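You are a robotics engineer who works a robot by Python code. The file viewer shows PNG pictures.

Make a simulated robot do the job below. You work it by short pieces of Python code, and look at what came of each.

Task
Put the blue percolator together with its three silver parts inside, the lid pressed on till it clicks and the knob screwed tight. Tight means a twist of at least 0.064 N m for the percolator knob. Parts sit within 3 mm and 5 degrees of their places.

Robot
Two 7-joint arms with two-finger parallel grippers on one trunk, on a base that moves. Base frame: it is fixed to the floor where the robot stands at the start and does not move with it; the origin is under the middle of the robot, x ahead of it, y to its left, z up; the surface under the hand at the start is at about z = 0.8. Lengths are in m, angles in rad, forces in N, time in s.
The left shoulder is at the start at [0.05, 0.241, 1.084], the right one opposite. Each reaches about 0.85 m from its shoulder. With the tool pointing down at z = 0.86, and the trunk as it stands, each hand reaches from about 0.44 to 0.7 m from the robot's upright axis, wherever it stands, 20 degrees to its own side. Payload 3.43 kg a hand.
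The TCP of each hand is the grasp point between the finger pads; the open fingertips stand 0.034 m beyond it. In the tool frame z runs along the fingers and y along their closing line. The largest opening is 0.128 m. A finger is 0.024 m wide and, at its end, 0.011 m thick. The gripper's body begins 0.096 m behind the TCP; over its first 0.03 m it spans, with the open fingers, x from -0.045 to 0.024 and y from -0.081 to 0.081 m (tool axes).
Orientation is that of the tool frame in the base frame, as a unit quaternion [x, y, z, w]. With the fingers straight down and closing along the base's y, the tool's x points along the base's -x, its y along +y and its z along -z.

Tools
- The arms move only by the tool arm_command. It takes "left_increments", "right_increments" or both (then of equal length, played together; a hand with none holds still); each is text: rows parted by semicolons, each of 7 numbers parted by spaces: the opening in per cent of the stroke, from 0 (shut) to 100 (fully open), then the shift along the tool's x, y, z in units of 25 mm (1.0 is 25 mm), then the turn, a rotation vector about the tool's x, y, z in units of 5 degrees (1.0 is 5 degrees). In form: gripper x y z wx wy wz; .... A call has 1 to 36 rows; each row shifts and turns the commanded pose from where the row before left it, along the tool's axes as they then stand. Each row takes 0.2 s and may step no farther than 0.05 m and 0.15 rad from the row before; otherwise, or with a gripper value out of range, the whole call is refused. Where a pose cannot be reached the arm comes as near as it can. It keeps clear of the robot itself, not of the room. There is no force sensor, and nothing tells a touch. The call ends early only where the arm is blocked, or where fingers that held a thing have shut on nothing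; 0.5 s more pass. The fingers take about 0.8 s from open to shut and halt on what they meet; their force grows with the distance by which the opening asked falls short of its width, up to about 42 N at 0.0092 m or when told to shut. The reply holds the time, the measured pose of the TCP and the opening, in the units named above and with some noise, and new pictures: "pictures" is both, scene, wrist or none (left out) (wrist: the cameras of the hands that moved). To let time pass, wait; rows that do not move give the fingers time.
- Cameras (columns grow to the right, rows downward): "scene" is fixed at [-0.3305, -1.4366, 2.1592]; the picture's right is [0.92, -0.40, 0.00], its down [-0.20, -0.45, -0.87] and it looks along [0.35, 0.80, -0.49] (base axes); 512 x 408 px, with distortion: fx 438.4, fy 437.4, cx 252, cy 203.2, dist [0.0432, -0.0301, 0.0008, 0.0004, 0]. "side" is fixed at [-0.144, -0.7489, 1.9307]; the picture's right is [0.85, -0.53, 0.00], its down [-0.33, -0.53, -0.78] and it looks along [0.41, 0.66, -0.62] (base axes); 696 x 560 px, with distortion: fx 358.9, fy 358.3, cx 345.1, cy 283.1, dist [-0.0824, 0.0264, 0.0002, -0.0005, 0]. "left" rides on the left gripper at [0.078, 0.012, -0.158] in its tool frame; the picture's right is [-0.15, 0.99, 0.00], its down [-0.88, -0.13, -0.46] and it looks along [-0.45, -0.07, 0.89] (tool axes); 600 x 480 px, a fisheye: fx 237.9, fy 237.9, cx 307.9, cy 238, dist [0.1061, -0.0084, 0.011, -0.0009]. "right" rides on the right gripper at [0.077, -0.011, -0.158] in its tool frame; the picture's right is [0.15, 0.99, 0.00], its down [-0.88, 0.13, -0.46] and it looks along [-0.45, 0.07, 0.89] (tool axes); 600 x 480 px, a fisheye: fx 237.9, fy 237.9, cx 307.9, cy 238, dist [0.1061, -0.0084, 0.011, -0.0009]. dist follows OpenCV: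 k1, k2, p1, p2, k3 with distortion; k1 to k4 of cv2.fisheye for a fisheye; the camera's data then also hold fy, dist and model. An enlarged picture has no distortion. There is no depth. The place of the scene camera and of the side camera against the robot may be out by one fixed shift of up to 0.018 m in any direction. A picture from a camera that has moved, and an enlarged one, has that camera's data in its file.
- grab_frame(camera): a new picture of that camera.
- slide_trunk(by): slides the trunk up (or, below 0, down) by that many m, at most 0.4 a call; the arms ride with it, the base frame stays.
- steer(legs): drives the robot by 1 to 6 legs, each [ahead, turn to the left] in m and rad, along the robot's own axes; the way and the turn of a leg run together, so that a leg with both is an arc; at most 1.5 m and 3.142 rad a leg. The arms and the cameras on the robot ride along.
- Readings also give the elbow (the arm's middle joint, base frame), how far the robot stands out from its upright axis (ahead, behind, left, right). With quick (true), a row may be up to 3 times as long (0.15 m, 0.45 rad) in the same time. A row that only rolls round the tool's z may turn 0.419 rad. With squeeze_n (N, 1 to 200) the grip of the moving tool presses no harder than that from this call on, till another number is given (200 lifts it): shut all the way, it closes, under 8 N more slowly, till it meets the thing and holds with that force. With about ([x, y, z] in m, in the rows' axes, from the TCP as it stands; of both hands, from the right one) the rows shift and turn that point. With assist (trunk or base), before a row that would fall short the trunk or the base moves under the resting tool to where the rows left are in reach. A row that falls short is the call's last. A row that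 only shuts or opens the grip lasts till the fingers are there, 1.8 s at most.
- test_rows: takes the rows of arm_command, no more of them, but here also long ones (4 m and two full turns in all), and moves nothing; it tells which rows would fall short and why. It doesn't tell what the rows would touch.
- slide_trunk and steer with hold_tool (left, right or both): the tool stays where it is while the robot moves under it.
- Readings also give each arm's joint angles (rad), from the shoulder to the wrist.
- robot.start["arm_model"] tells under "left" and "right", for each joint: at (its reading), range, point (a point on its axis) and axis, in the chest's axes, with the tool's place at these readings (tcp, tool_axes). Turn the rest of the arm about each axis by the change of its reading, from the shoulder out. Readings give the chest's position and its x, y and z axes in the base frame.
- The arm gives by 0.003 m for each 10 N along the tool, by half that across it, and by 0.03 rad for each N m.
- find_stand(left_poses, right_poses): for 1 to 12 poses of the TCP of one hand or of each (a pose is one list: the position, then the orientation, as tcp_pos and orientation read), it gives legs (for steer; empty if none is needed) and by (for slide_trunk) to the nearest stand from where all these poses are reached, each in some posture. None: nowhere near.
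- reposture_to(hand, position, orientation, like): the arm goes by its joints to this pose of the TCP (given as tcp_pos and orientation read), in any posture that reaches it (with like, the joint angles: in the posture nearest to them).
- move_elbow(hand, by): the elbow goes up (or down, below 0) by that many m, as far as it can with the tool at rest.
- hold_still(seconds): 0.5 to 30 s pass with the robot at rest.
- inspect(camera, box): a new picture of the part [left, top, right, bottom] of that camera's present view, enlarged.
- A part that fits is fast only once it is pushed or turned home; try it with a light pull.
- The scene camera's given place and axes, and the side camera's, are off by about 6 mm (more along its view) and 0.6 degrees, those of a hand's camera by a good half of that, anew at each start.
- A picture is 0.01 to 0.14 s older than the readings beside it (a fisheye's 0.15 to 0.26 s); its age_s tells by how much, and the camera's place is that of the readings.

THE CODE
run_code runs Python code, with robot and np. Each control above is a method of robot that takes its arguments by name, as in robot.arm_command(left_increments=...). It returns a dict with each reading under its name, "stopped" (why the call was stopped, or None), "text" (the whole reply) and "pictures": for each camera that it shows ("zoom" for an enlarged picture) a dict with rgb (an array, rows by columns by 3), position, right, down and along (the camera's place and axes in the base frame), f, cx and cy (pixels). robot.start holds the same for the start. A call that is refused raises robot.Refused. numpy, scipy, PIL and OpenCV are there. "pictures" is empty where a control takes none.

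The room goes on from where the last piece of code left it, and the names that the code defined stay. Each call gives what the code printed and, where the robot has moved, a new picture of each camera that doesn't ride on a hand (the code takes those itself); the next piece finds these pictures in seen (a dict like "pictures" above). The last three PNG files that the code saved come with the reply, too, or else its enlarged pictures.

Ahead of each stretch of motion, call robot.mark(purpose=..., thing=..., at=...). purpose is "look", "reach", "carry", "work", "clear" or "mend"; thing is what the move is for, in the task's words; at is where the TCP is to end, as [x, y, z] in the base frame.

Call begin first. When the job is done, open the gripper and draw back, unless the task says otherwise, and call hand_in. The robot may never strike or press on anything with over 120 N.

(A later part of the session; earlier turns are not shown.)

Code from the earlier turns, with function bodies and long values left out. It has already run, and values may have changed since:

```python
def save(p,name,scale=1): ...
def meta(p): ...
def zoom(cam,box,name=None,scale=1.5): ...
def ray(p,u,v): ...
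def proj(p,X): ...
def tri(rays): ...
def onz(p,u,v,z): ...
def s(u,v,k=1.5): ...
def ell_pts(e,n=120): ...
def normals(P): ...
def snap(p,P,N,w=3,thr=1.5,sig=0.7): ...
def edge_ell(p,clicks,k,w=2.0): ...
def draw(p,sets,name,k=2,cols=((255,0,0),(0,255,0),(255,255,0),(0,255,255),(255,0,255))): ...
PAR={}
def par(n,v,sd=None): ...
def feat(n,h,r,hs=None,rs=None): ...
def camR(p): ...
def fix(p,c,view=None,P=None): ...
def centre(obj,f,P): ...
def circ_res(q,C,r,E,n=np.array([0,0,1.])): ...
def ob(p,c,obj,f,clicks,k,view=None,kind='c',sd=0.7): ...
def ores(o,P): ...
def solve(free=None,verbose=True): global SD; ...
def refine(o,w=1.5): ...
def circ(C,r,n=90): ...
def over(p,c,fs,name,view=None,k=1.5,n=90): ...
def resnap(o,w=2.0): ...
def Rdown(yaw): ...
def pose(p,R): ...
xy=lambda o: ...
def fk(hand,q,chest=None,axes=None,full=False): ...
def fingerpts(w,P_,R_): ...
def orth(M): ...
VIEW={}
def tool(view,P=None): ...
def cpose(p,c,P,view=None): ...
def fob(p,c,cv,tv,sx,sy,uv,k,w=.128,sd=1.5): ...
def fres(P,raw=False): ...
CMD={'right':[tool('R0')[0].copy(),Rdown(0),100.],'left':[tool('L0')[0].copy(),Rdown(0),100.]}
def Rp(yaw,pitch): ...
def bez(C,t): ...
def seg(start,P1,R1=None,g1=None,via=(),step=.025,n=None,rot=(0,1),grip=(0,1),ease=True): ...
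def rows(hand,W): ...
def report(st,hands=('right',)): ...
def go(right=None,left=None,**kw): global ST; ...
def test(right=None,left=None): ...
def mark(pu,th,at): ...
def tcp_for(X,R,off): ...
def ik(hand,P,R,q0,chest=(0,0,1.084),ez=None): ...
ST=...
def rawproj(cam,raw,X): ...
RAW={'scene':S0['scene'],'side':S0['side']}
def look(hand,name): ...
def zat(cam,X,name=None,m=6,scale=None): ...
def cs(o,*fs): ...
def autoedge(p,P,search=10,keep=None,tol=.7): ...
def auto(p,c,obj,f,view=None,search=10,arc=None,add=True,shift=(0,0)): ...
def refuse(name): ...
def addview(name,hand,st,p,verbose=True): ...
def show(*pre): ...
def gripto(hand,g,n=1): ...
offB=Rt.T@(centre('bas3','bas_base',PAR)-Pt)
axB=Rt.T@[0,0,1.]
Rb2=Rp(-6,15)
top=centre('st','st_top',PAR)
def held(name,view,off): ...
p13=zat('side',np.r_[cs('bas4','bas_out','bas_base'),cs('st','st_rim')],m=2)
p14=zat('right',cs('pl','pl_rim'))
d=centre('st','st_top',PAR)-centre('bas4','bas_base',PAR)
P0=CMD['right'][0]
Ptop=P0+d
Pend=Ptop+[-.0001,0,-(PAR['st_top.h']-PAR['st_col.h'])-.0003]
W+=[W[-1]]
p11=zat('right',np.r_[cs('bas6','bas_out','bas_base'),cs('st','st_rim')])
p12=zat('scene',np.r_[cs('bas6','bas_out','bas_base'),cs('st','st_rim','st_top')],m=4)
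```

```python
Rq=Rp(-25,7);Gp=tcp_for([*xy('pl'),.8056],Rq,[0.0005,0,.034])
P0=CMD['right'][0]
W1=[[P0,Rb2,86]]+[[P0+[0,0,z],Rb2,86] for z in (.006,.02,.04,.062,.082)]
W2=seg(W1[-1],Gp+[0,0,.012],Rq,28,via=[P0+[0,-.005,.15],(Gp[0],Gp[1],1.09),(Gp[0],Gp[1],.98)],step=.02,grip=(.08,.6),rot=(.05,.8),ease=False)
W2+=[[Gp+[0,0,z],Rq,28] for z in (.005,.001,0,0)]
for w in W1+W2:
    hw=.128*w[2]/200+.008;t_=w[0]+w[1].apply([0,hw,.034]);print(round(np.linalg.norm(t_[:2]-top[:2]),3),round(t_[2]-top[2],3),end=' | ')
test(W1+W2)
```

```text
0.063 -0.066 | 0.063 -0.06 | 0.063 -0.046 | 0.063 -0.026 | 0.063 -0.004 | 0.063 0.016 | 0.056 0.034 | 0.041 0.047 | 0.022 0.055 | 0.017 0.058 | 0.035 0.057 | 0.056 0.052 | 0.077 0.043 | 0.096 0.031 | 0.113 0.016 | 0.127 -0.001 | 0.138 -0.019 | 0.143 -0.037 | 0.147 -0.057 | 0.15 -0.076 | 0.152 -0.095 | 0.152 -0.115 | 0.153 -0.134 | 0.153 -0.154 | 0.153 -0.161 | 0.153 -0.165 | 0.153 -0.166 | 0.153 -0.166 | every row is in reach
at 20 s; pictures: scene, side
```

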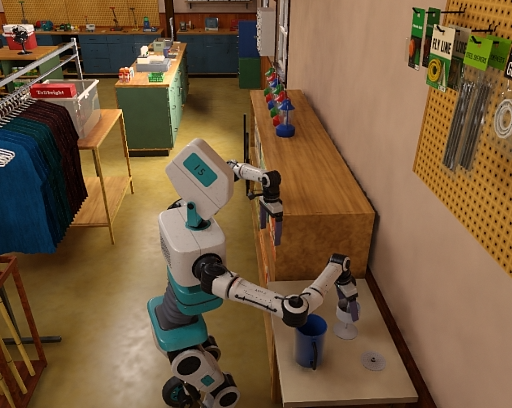

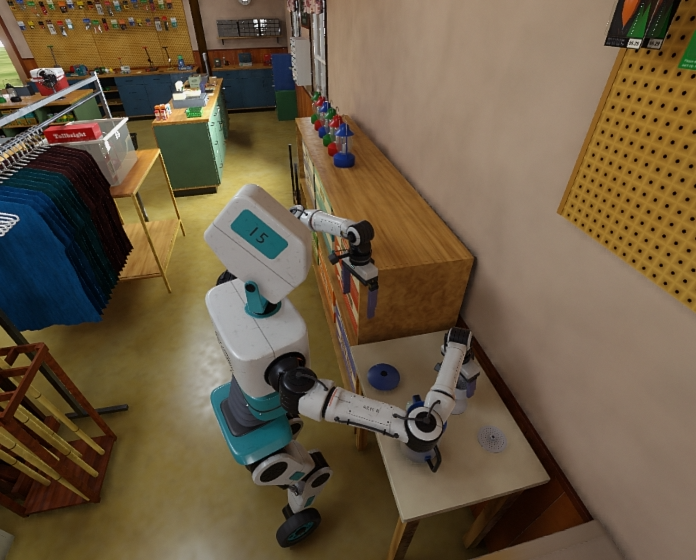

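```python
mark('clear','silver basket',W1[-1][0]);go(W1)
if not ST['stopped']:
    W2=seg(W1[-1],Gp+[0,0,.012],Rq,28,via=[P0+[0,-.02,.125],(Gp[0],Gp[1],1.07),(Gp[0],Gp[1],.98)],step=.02,grip=(.1,.6),rot=(.05,.8),ease=False)
    W2+=[[Gp+[0,0,z],Rq,28] for z in (.005,.001,0,0)]
    mark('reach','silver spreader plate',Gp);go(W2)
look('right','R7');save(RAW['right'],'a.png',1.5)
p15=zat('right',cs('pl','pl_rim'));over(p15,'right',[('pl','pl_rim'),('pl','pl_hub')],'b.png','R7')
p16=zat('scene',cs('pl','pl_rim'));draw(p16,[proj(fix(p16,'scene'),fingerpts(ST['right_grip_width']+.002,*tool('R7')))],'c.png',2)
```

```text
t 21.6 stopped None chest [-0.0002, -0.0006, 1.1643] base [-0.0031, 0.0021, -0.0]
right cmd [ 0.5738 -0.3438  1.0202] err mm [1.6 0.2 0.9] rot [ 0.     -0.0033 -0.0042] w 0.11 q [1.581, 0.904, -1.316, 1.463, -1.754, 1.621, -2.501] elbow [0.2587, -0.4704, 1.1704]
t 25.9 stopped None chest [-0.0002, -0.0006, 1.1643] base [-0.0031, 0.0021, -0.0]
right cmd [ 0.5829 -0.5171  0.8394] err mm [ 0.9  0.6 -0.5] rot [ 0.0035 -0.0036  0.0045] w 0.036 q [1.3, 0.853, -1.351, 0.785, -1.745, 1.34, -2.784] elbow [0.2643, -0.4633, 1.1099]
R7 cam [ 0.582  -0.5172  0.8392] read [ 0.5838 -0.5165  0.8389] fk [ 0.5833 -0.5164  0.8386] dR read [ 0.0018 -0.     -0.0003] fk [0.0021 0.0022 0.0012]
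at 26 s; pictures: scene, side, a.png, b.png, c.png
```

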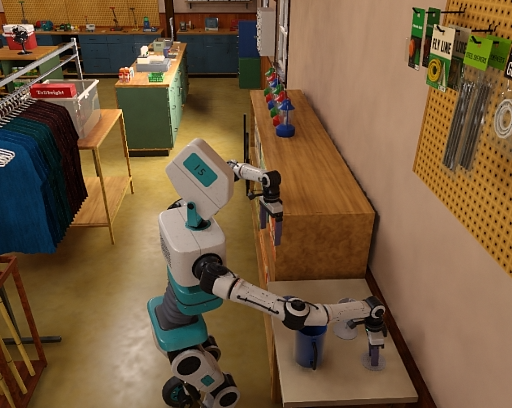

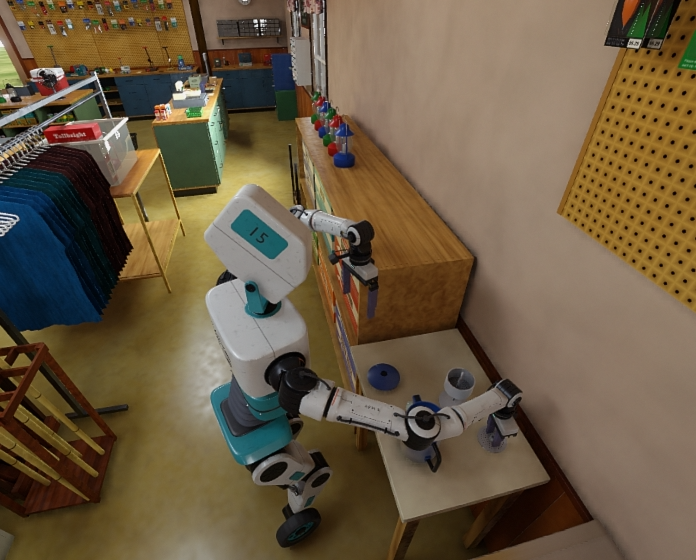

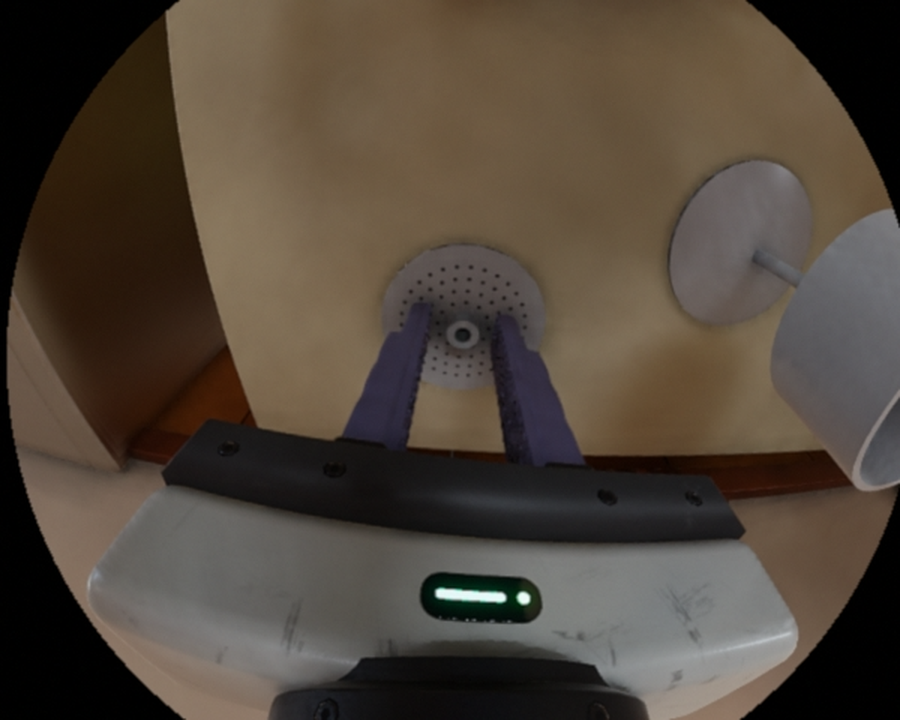

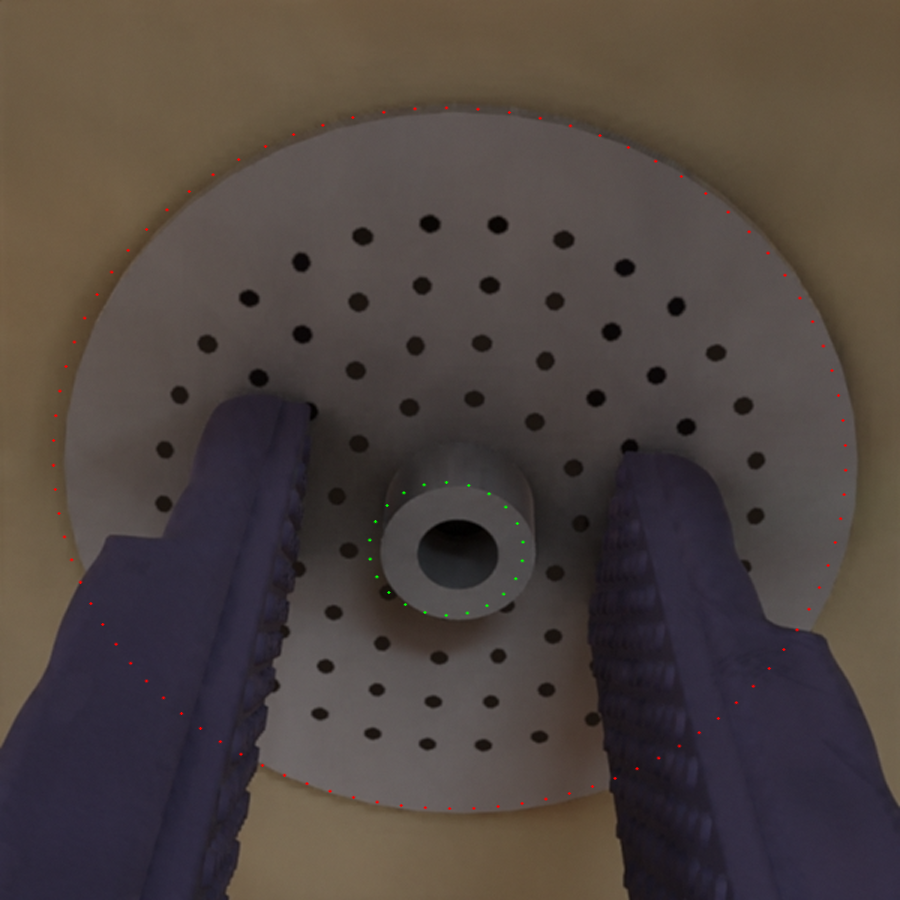

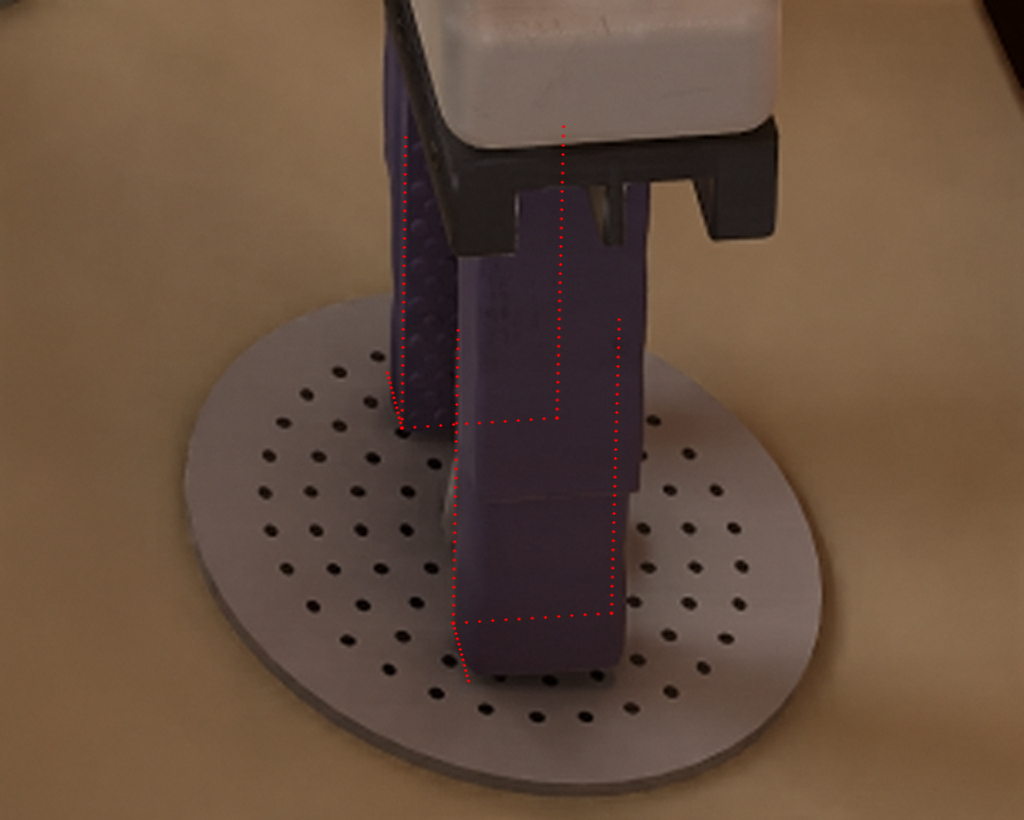

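```python
for f in ('pl_rim','pl_bore','pl_hub'): auto(p15,'right','pl',f,'R7',10)
auto(p16,'scene','pl','pl_rim',None,3)
par('w7',.036,.0005)
fob(p15,'right','R7','R7',1,-1,(311,402),1.5,'w7');fob(p15,'right','R7','R7',1,1,(622,452),1.5,'w7');fob(p16,'scene',None,'R7',1,1,(405,436),2,'w7')
par('st2.x',PAR['st.x']);par('st2.y',PAR['st.y'])
p17=zat('right',cs('st2','st_rim'));auto(p17,'right','st2','st_rim','R7')
par('bas7.x',PAR['st.x']);par('bas7.y',PAR['st.y']);par('bas7.z',PAR['T']+PAR['st_col.h'],.001)
p18=zat('side',np.r_[cs('st2','st_rim','st_top'),cs('bas7','bas_out')],m=3);auto(p18,'side','st2','st_rim',None,3,arc='near')
over(p18,'side',[('st2','st_rim'),('st2','st_top'),('bas7','bas_out'),('bas7','bas_tube')],'a.png')
solve(verbose=False);show('st.','st2','pl.','T','R7','right','f.','w7')
Pt,Rt=tool('R7');print('hub top in tool',Rt.T@(centre('pl','pl_hub',PAR)-Pt),Pt-CMD['right'][0])
go(gripto('right',0),squeeze_n=25)
look('right','R8')
p19=zat('right',cs('pl','pl_rim'));over(p19,'right',[('pl','pl_rim'),('pl','pl_hub')],'b.png','R7')
p20=zat('scene',cs('pl','pl_rim'));over(p20,'scene',[('pl','pl_rim'),('pl','pl_hub')],'c.png',k=2)
```

```text
right R7 pl_rim n 52 shift [8 3]
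right R7 pl_bore n 36 shift [8 3]
right R7 pl_hub n 35 shift [8 3]
scene None pl_rim n 62 shift [ 1 -1]
right R7 st_rim n 63 shift [3 2]
side None st_rim n 15 shift [-1 -2]
pl.x 586.46±0.45; pl.y -518.15±0.42; st.x 578.76±0.38; st.y -343.74±0.32; T 800.80±0.74; right.p0 -0.28±0.28; right.w0 -4.58±1.28; right.p1 -2.10±0.36; right.w1 -0.19±1.23; right.p2 0.53±0.59; right.w2 -5.79±0.92; f.x 11.72±0.07; f.y 0.96±0.14; f.z 33.54±0.50; R7.p0 -0.52±0.39; R7.w0 1.31±1.37; R7.p1 -0.71±0.41; R7.w1 1.55±1.72; R7.p2 0.17±0.37; R7.w2 -0.82±1.23; w7 35.46±0.35; st2.x 578.94±0.41; st2.y -343.67±0.35
hub top in tool [-0.00075639  0.00061628  0.02488092] [-0.00017473 -0.00012125 -0.00048876]
t 27.3 stopped None chest [-0.0002, -0.0006, 1.1643] base [-0.0031, 0.0021, -0.0]
right cmd [ 0.5829 -0.5171  0.8394] err mm [ 0.9  0.6 -0.5] rot [ 0.0035 -0.0036  0.0045] w 0.0168 q [1.3, 0.853, -1.351, 0.785, -1.747, 1.34, -2.784] elbow [0.2643, -0.4633, 1.1099]
R8 cam [ 0.582  -0.5172  0.8391] read [ 0.5838 -0.5165  0.8389] fk [ 0.5833 -0.5169  0.8386] dR read [ 0.0018  0.0001 -0.0002] fk [0.     0.0024 0.0015]
at 27 s; pictures: scene, side, a.png, b.png, c.png
```

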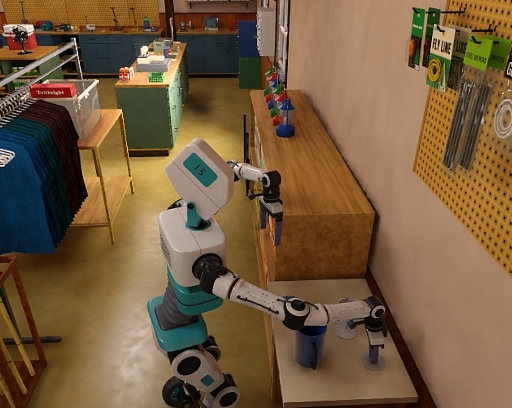

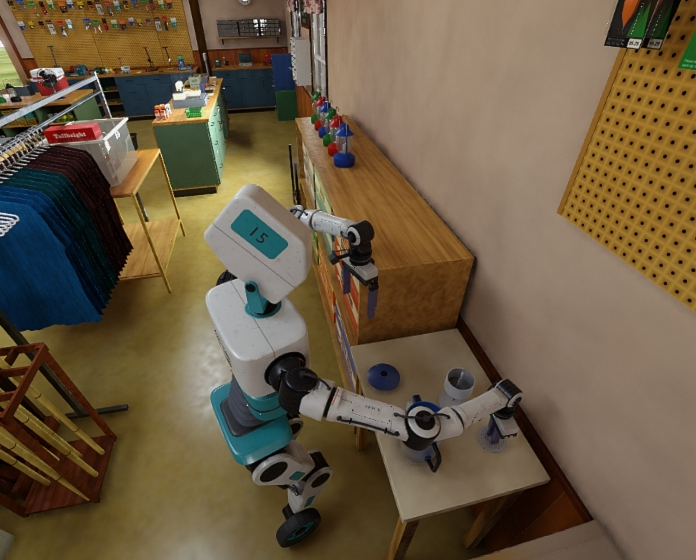

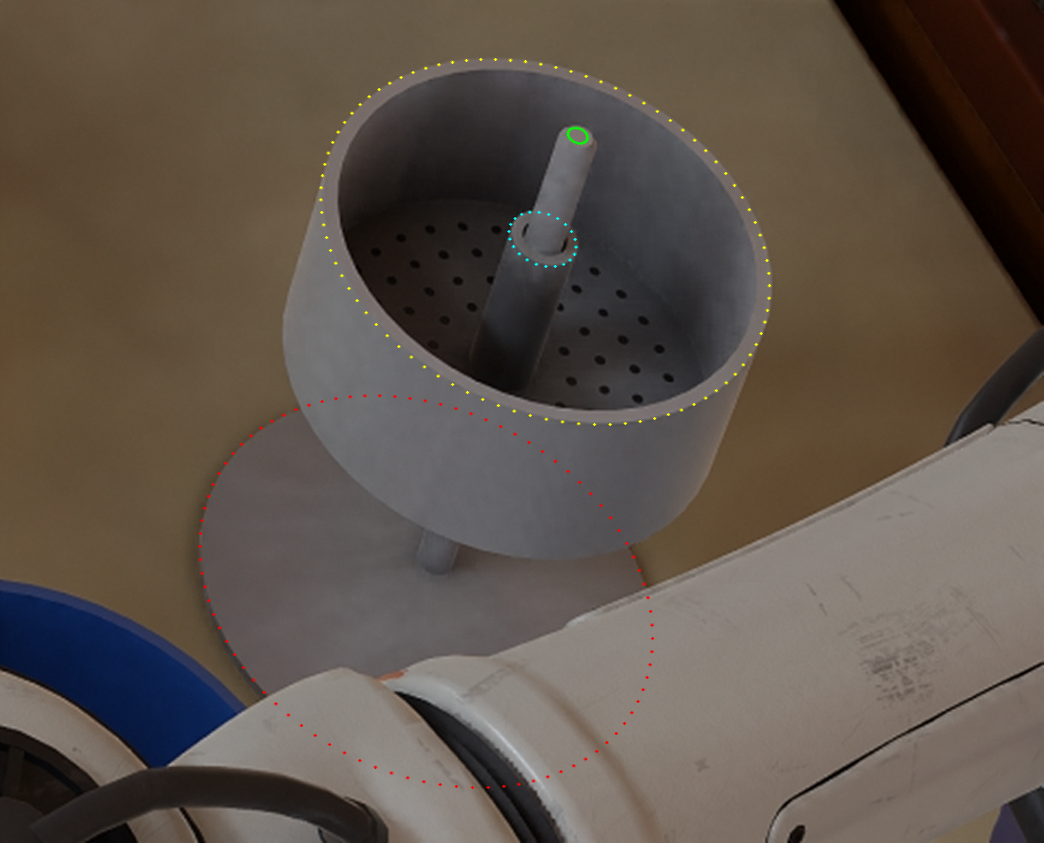

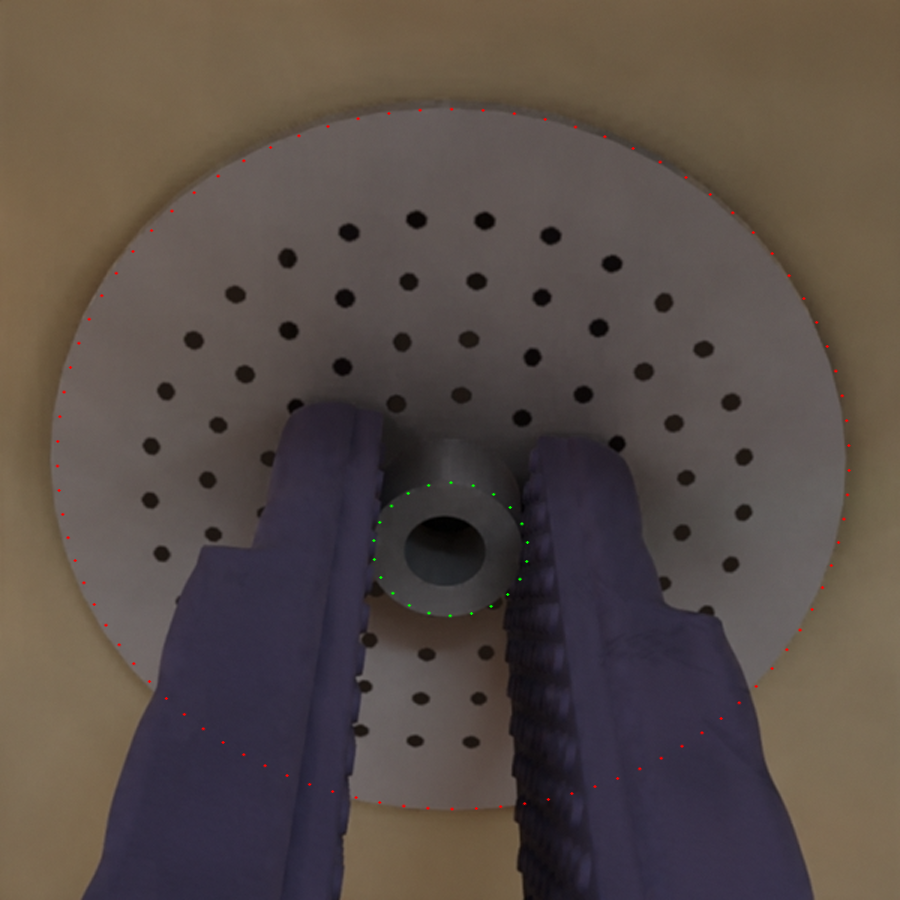

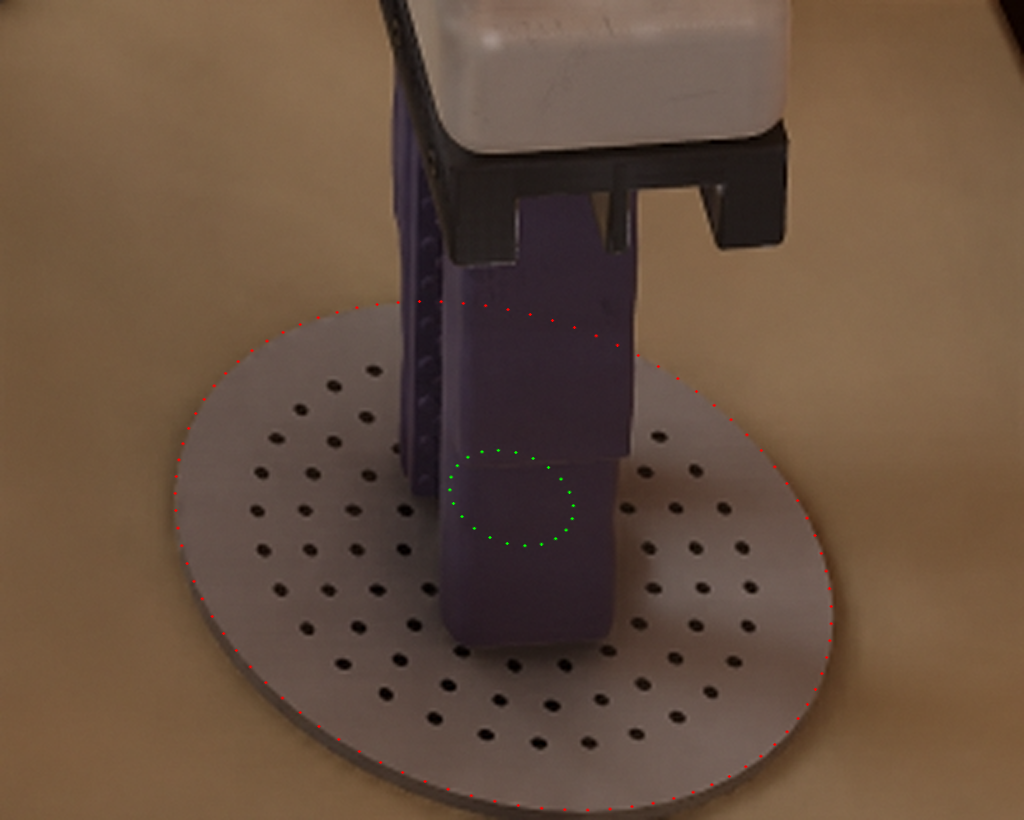

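```python
par('pl8.x',PAR['pl.x']);par('pl8.y',PAR['pl.y'])
for f in ('pl_rim','pl_bore'): auto(p19,'right','pl8',f,'R7',6)
solve(['pl8.x','pl8.y'])
Pt,Rt=tool('R7');offP=Rt.T@(centre('pl8','pl_base',PAR)-Pt);axP=Rt.T@[0,0,1.];print(offP)
Rq2=Rp(-15,7);top=centre('st2','st_top',PAR)
Hv=tcp_for(top+[0,0,.008],Rq2,offP);P0=CMD['right'][0]
W=seg(CMD['right'],Hv,Rq2,0,via=[P0+[-.003,.003,.19],P0+[-.005,.005,.21],Hv+[0,-.04,.03]],step=.017);W+=[W[-1]]*2
for w in W[::2]:
    b=w[0]+w[1].apply(offP);print(round(np.linalg.norm(b[:2]-top[:2]),3),round(b[2]-top[2],3),end=' | ')
tr=robot.test_rows(right_increments=rows('right',W))['text'];print(tr)
if 'every row' in tr:
    mark('carry','silver spreader plate',tcp_for(centre('bas7','bas_out',PAR),Rq2,offP));go(W)
    look('right','R9');held('pl9','R9',offP)
    fs=[('pl9','pl_rim'),('pl9','pl_bore'),('bas7','bas_out'),('st2','st_rim'),('st2','st_top')];X=np.r_[cs('pl9','pl_rim','pl_hub'),cs('st2','st_rim')]
    p21=zat('right',X);over(p21,'right',fs,'a.png','R9')
    p22=zat('scene',X,m=2);over(p22,'scene',fs,'b.png',k=2)
    p23=zat('side',X,m=2);over(p23,'side',fs,'c.png')
```

```text
right R7 pl_rim n 51 shift [-4  0]
right R7 pl_bore n 36 shift [-4  0]
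cost 99.47151941958909 1934
pl8.x 586.3±0.0; pl8.y -518.8±0.0
[ 7.60095734e-04 -6.07143990e-05  3.83268648e-02]
0.175 -0.164 | 0.175 -0.142 | 0.174 -0.11 | 0.171 -0.07 | 0.163 -0.026 | 0.139 0.012 | 0.097 0.027 | 0.057 0.027 | 0.025 0.02 | 0.005 0.011 | 0.0 0.008 | every row is in reach
t 31.8 stopped None chest [-0.0002, -0.0006, 1.1641] base [-0.0031, 0.0021, -0.0]
right cmd [ 0.5752 -0.3426  1.0176] err mm [ 0.2 -0.7 -0.9] rot [-0.0021  0.0014  0.0025] w 0.0168 q [1.609, 0.796, -1.344, 1.272, -1.705, 1.731, -2.428] elbow [0.2803, -0.4518, 1.177]
R9 cam [ 0.575  -0.3425  1.0177] read [ 0.5754 -0.3433  1.0167] fk [ 0.5761 -0.3422  1.0166] dR read [-0.0001  0.0021 -0.0016] fk [-0.0002  0.001  -0.0005]
at 32 s; pictures: scene, side, a.png, b.png, c.png
```

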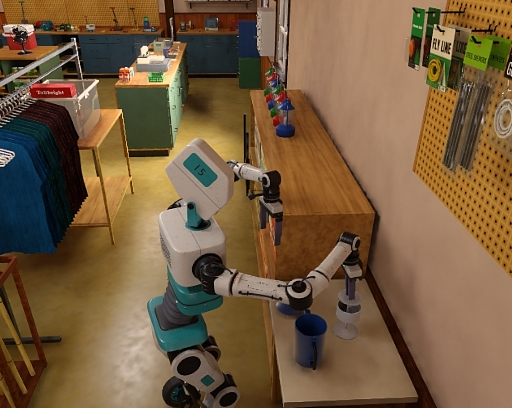

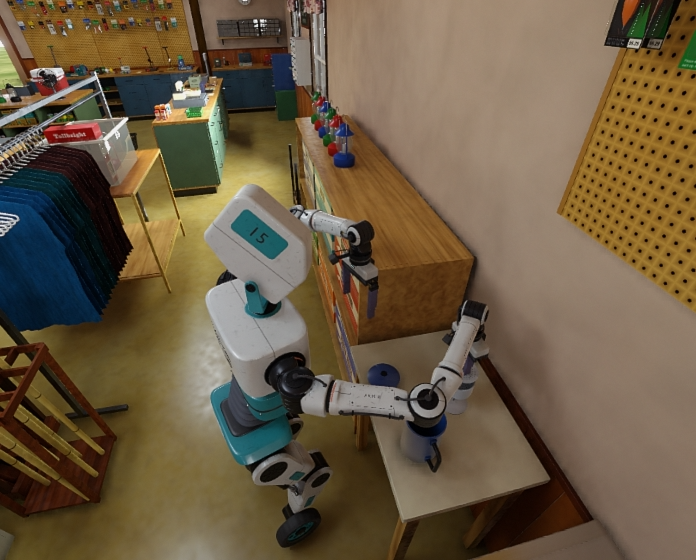

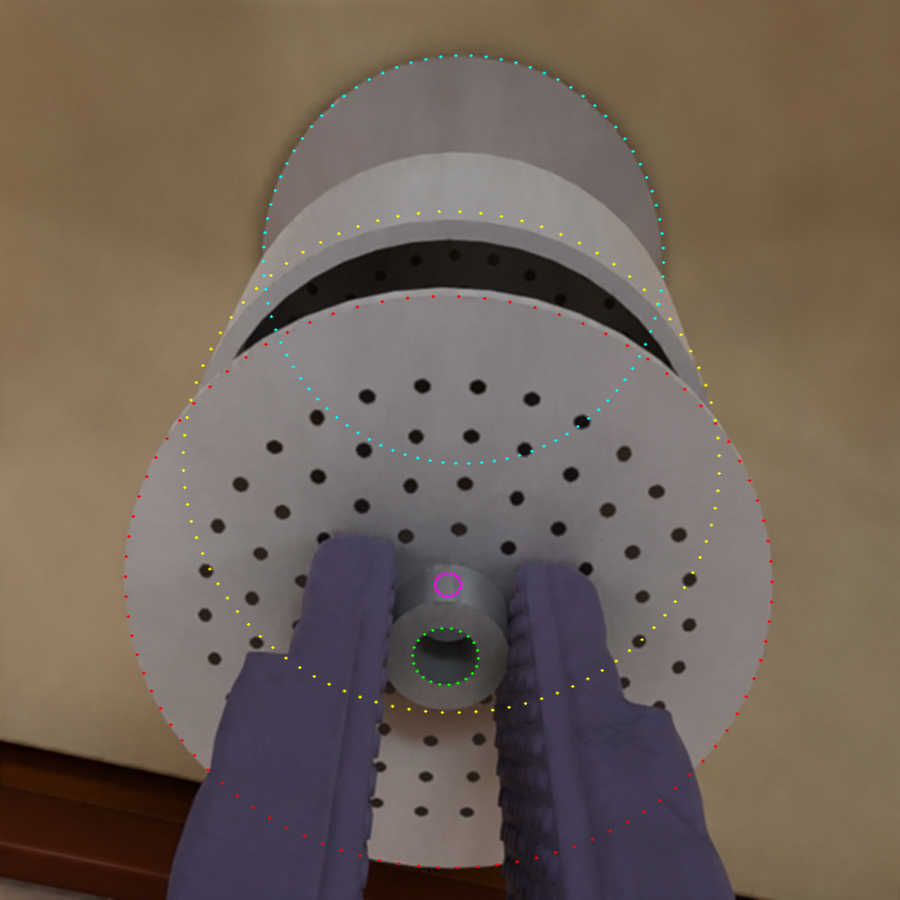

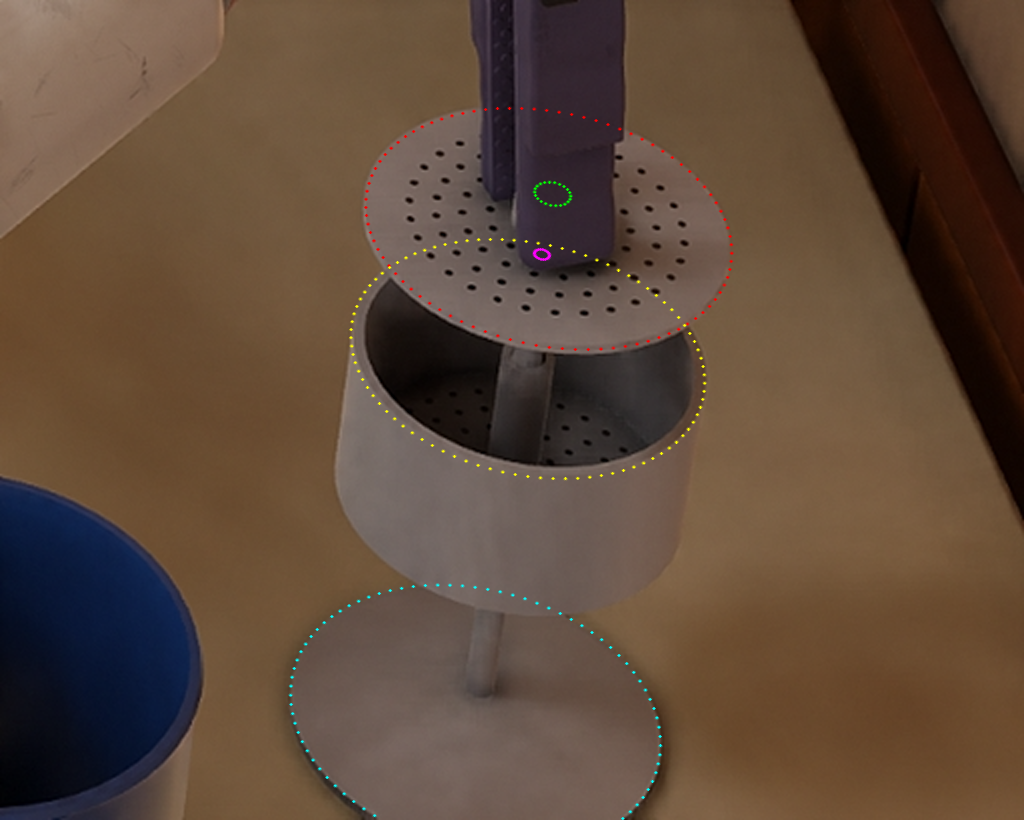

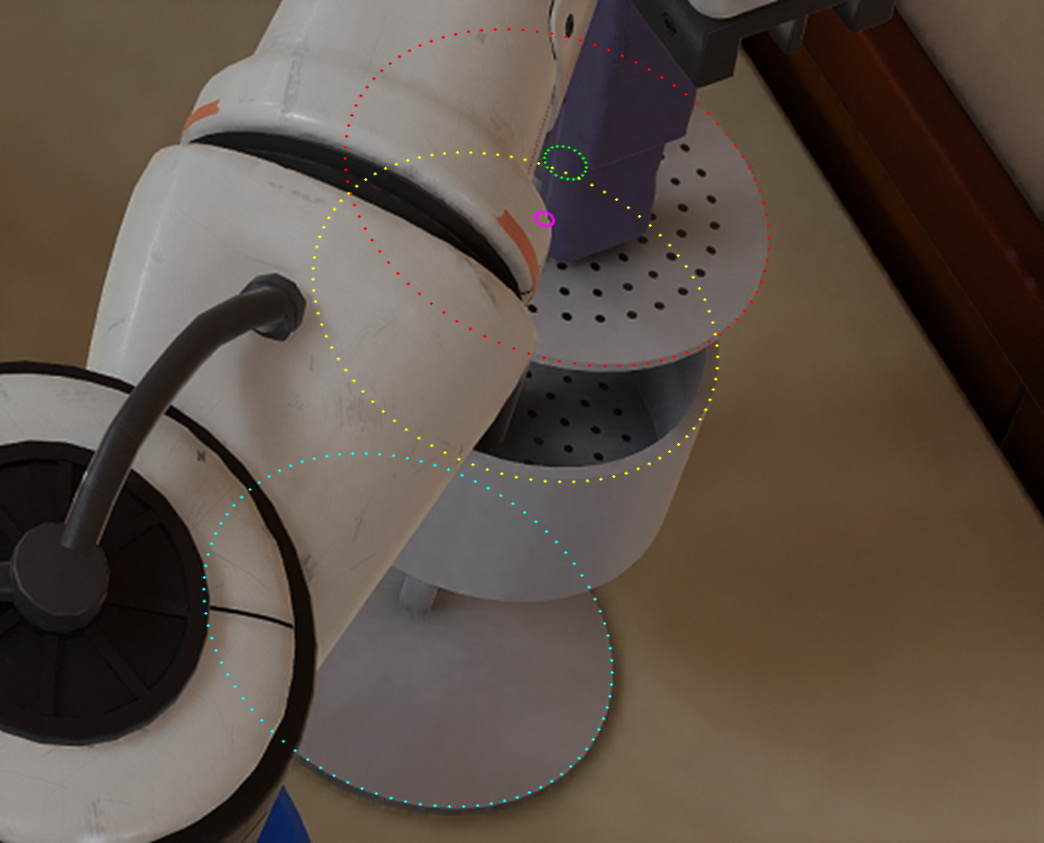

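```python
for f in ('pl_hub','pl_bore'): auto(p21,'right','pl9',f,'R9',2)
auto(p21,'right','pl9','pl_rim','R9',2,arc='far')
auto(p21,'right','st2','st_rim','R9',3,arc='near')
auto(p22,'scene','pl9','pl_rim',None,1,arc='far');auto(p22,'scene','pl9','pl_base',None,1,arc='near');auto(p22,'scene','st2','st_rim',None,1)
solve(verbose=False);show('st.','st2','pl9','T','R9')
d=centre('st2','st_top',PAR)-centre('pl9','pl_base',PAR);print(d*1e3)
if np.linalg.norm(d[:2])<.0015:
    P0=CMD['right'][0];Ptop=P0+d
    W=[[np.r_[Ptop[:2],Ptop[2]+z],Rq2,0] for z in (.005,.002,-.001,-.003,-.005,-.005)]
    go(W);look('right','R10');held('pl10','R10',offP)
    fs=[('pl10','pl_rim'),('pl10','pl_bore'),('bas7','bas_out'),('st2','st_rim'),('st2','st_top')];X=np.r_[cs('pl10','pl_rim','pl_hub'),cs('st2','st_rim')]
    p21=zat('right',X);over(p21,'right',fs,'a.png','R10')
    p22=zat('scene',X,m=2);over(p22,'scene',fs,'b.png',k=2)
```

```text
right R9 pl_hub n 31 shift [0 0]
right R9 pl_bore n 35 shift [0 0]
right R9 pl_rim n 30 shift [-1  0]
right R9 st_rim n 29 shift [-1  1]
scene None pl_rim n 32 shift [-1 -1]
scene None pl_base n 29 shift [-1 -1]
scene None st_rim n 42 shift [0 0]
st.x 578.79±0.36; st.y -343.76±0.29; T 800.79±0.73; st2.x 578.98±0.38; st2.y -343.76±0.32; R9.p0 -0.19±0.34; R9.w0 0.80±1.48; R9.p1 0.11±0.37; R9.w1 -0.05±1.37; R9.p2 0.30±0.38; R9.w2 0.00±2.00; pl9.x 579.03±0.41; pl9.y -343.51±0.35; pl9.z 979.47±0.69
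[-0.04286658 -0.25280042 -8.05859566]
t 33.1 stopped None chest [-0.0002, -0.0006, 1.1641] base [-0.0031, 0.0021, -0.0]
right cmd [ 0.5751 -0.3429  1.0045] err mm [0.3 0.8 0.6] rot [-0.0021  0.0014  0.0025] w 0.0168 q [1.587, 0.803, -1.347, 1.283, -1.71, 1.709, -2.424] elbow [0.2782, -0.4533, 1.1703]
R10 cam [ 0.575  -0.3421  1.005 ] read [ 0.5754 -0.3421  1.0051] fk [ 0.576  -0.3422  1.0049] dR read [ 0.0007 -0.0004 -0.0019] fk [ 0.0024 -0.001  -0.0006]
at 33 s; pictures: scene, side, a.png, b.png
```

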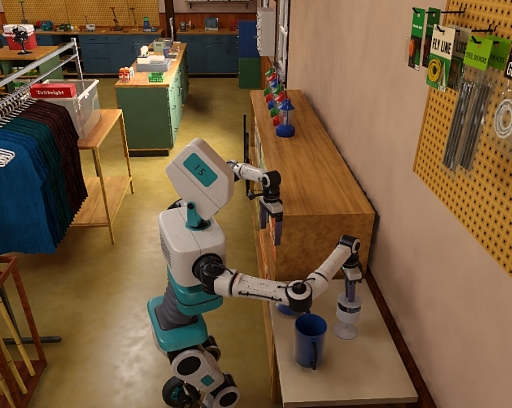

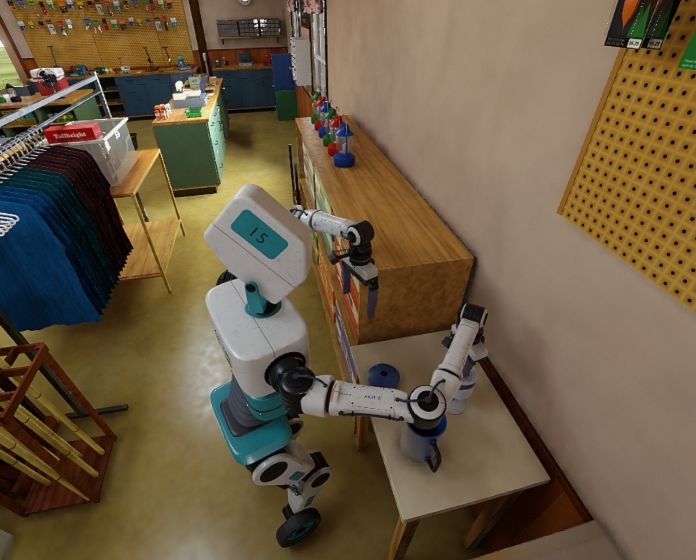

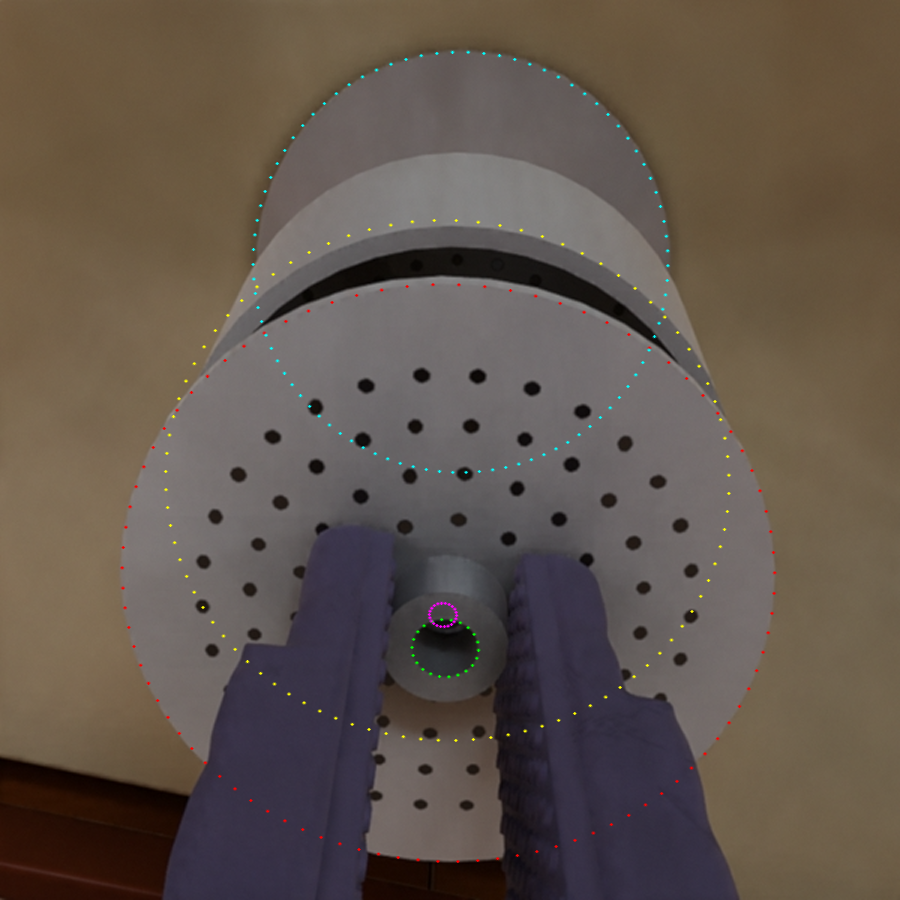

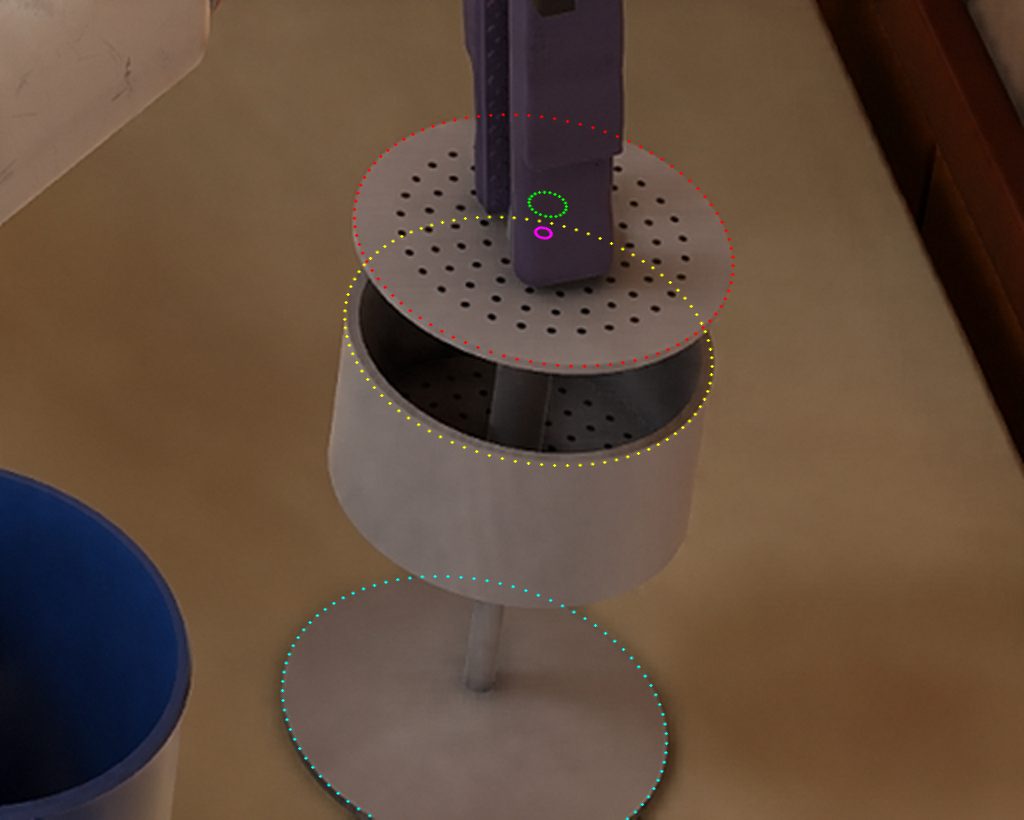

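```python
dz=PAR['st_top.h']-PAR['st_col.h']-PAR['bas_out.h'];print(dz)
Pend=Ptop+[0,0,-dz]
W=seg(CMD['right'],Pend,step=.005)
go(W);look('right','R11');held('pl11','R11',offP)
fs=[('pl11','pl_rim'),('pl11','pl_bore'),('st2','st_rim'),('st2','st_top')];X=np.r_[cs('pl11','pl_rim','pl_hub'),cs('st2','st_rim','st_top')]
p21=zat('right',X);over(p21,'right',fs,'a.png','R11')
if not ST['stopped'] and abs(VIEW['R11']['Pf'][2]-Pend[2])<.002:
    Gs=Pend+[.0008,-.0002,.012];mark('reach','silver stem',Gs)
    go([[Pend,Rq2,22],[Pend+[0,0,.004],Rq2,22],[Pend+[.0005,0,.009],Rq2,22],[Gs,Rq2,22],[Gs,Rq2,22]])
    look('right','R12')
    p24=zat('right',X);over(p24,'right',fs,'b.png','R12')
    p25=zat('scene',X,m=2);over(p25,'scene',fs,'c.png',k=2)
```

```text
0.035189719796974814
t 34.8 stopped None chest [-0.0003, -0.0006, 1.1642] base [-0.0031, 0.0021, -0.0]
right cmd [ 0.5751 -0.3429  0.9743] err mm [-0.9  0.5  0.8] rot [-0.0021  0.0014  0.0025] w 0.0168 q [1.532, 0.819, -1.36, 1.307, -1.728, 1.651, -2.414] elbow [0.2783, -0.454, 1.1613]
R11 cam [ 0.5751 -0.3432  0.975 ] read [ 0.5742 -0.3424  0.9751] fk [ 0.5752 -0.3433  0.9743] dR read [-0.0011  0.0028 -0.0003] fk [-0.0008  0.0028 -0.0001]
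t 36.2 stopped None chest [-0.0002, -0.0006, 1.1641] base [-0.0031, 0.0021, -0.0]
right cmd [ 0.5759 -0.3431  0.9863] err mm [-0.   0.7 -0.4] rot [-0.0021  0.0014  0.0025] w 0.0278 q [1.553, 0.812, -1.354, 1.297, -1.723, 1.674, -2.417] elbow [0.2791, -0.4522, 1.1649]
R12 cam [ 0.5754 -0.343   0.987 ] read [ 0.5759 -0.3424  0.9859] fk [ 0.5761 -0.343   0.9862] dR read [-0.0007  0.0007  0.0002] fk [-0.0011 -0.0003 -0.0006]
at 36 s; pictures: scene, side, a.png, b.png, c.png
```

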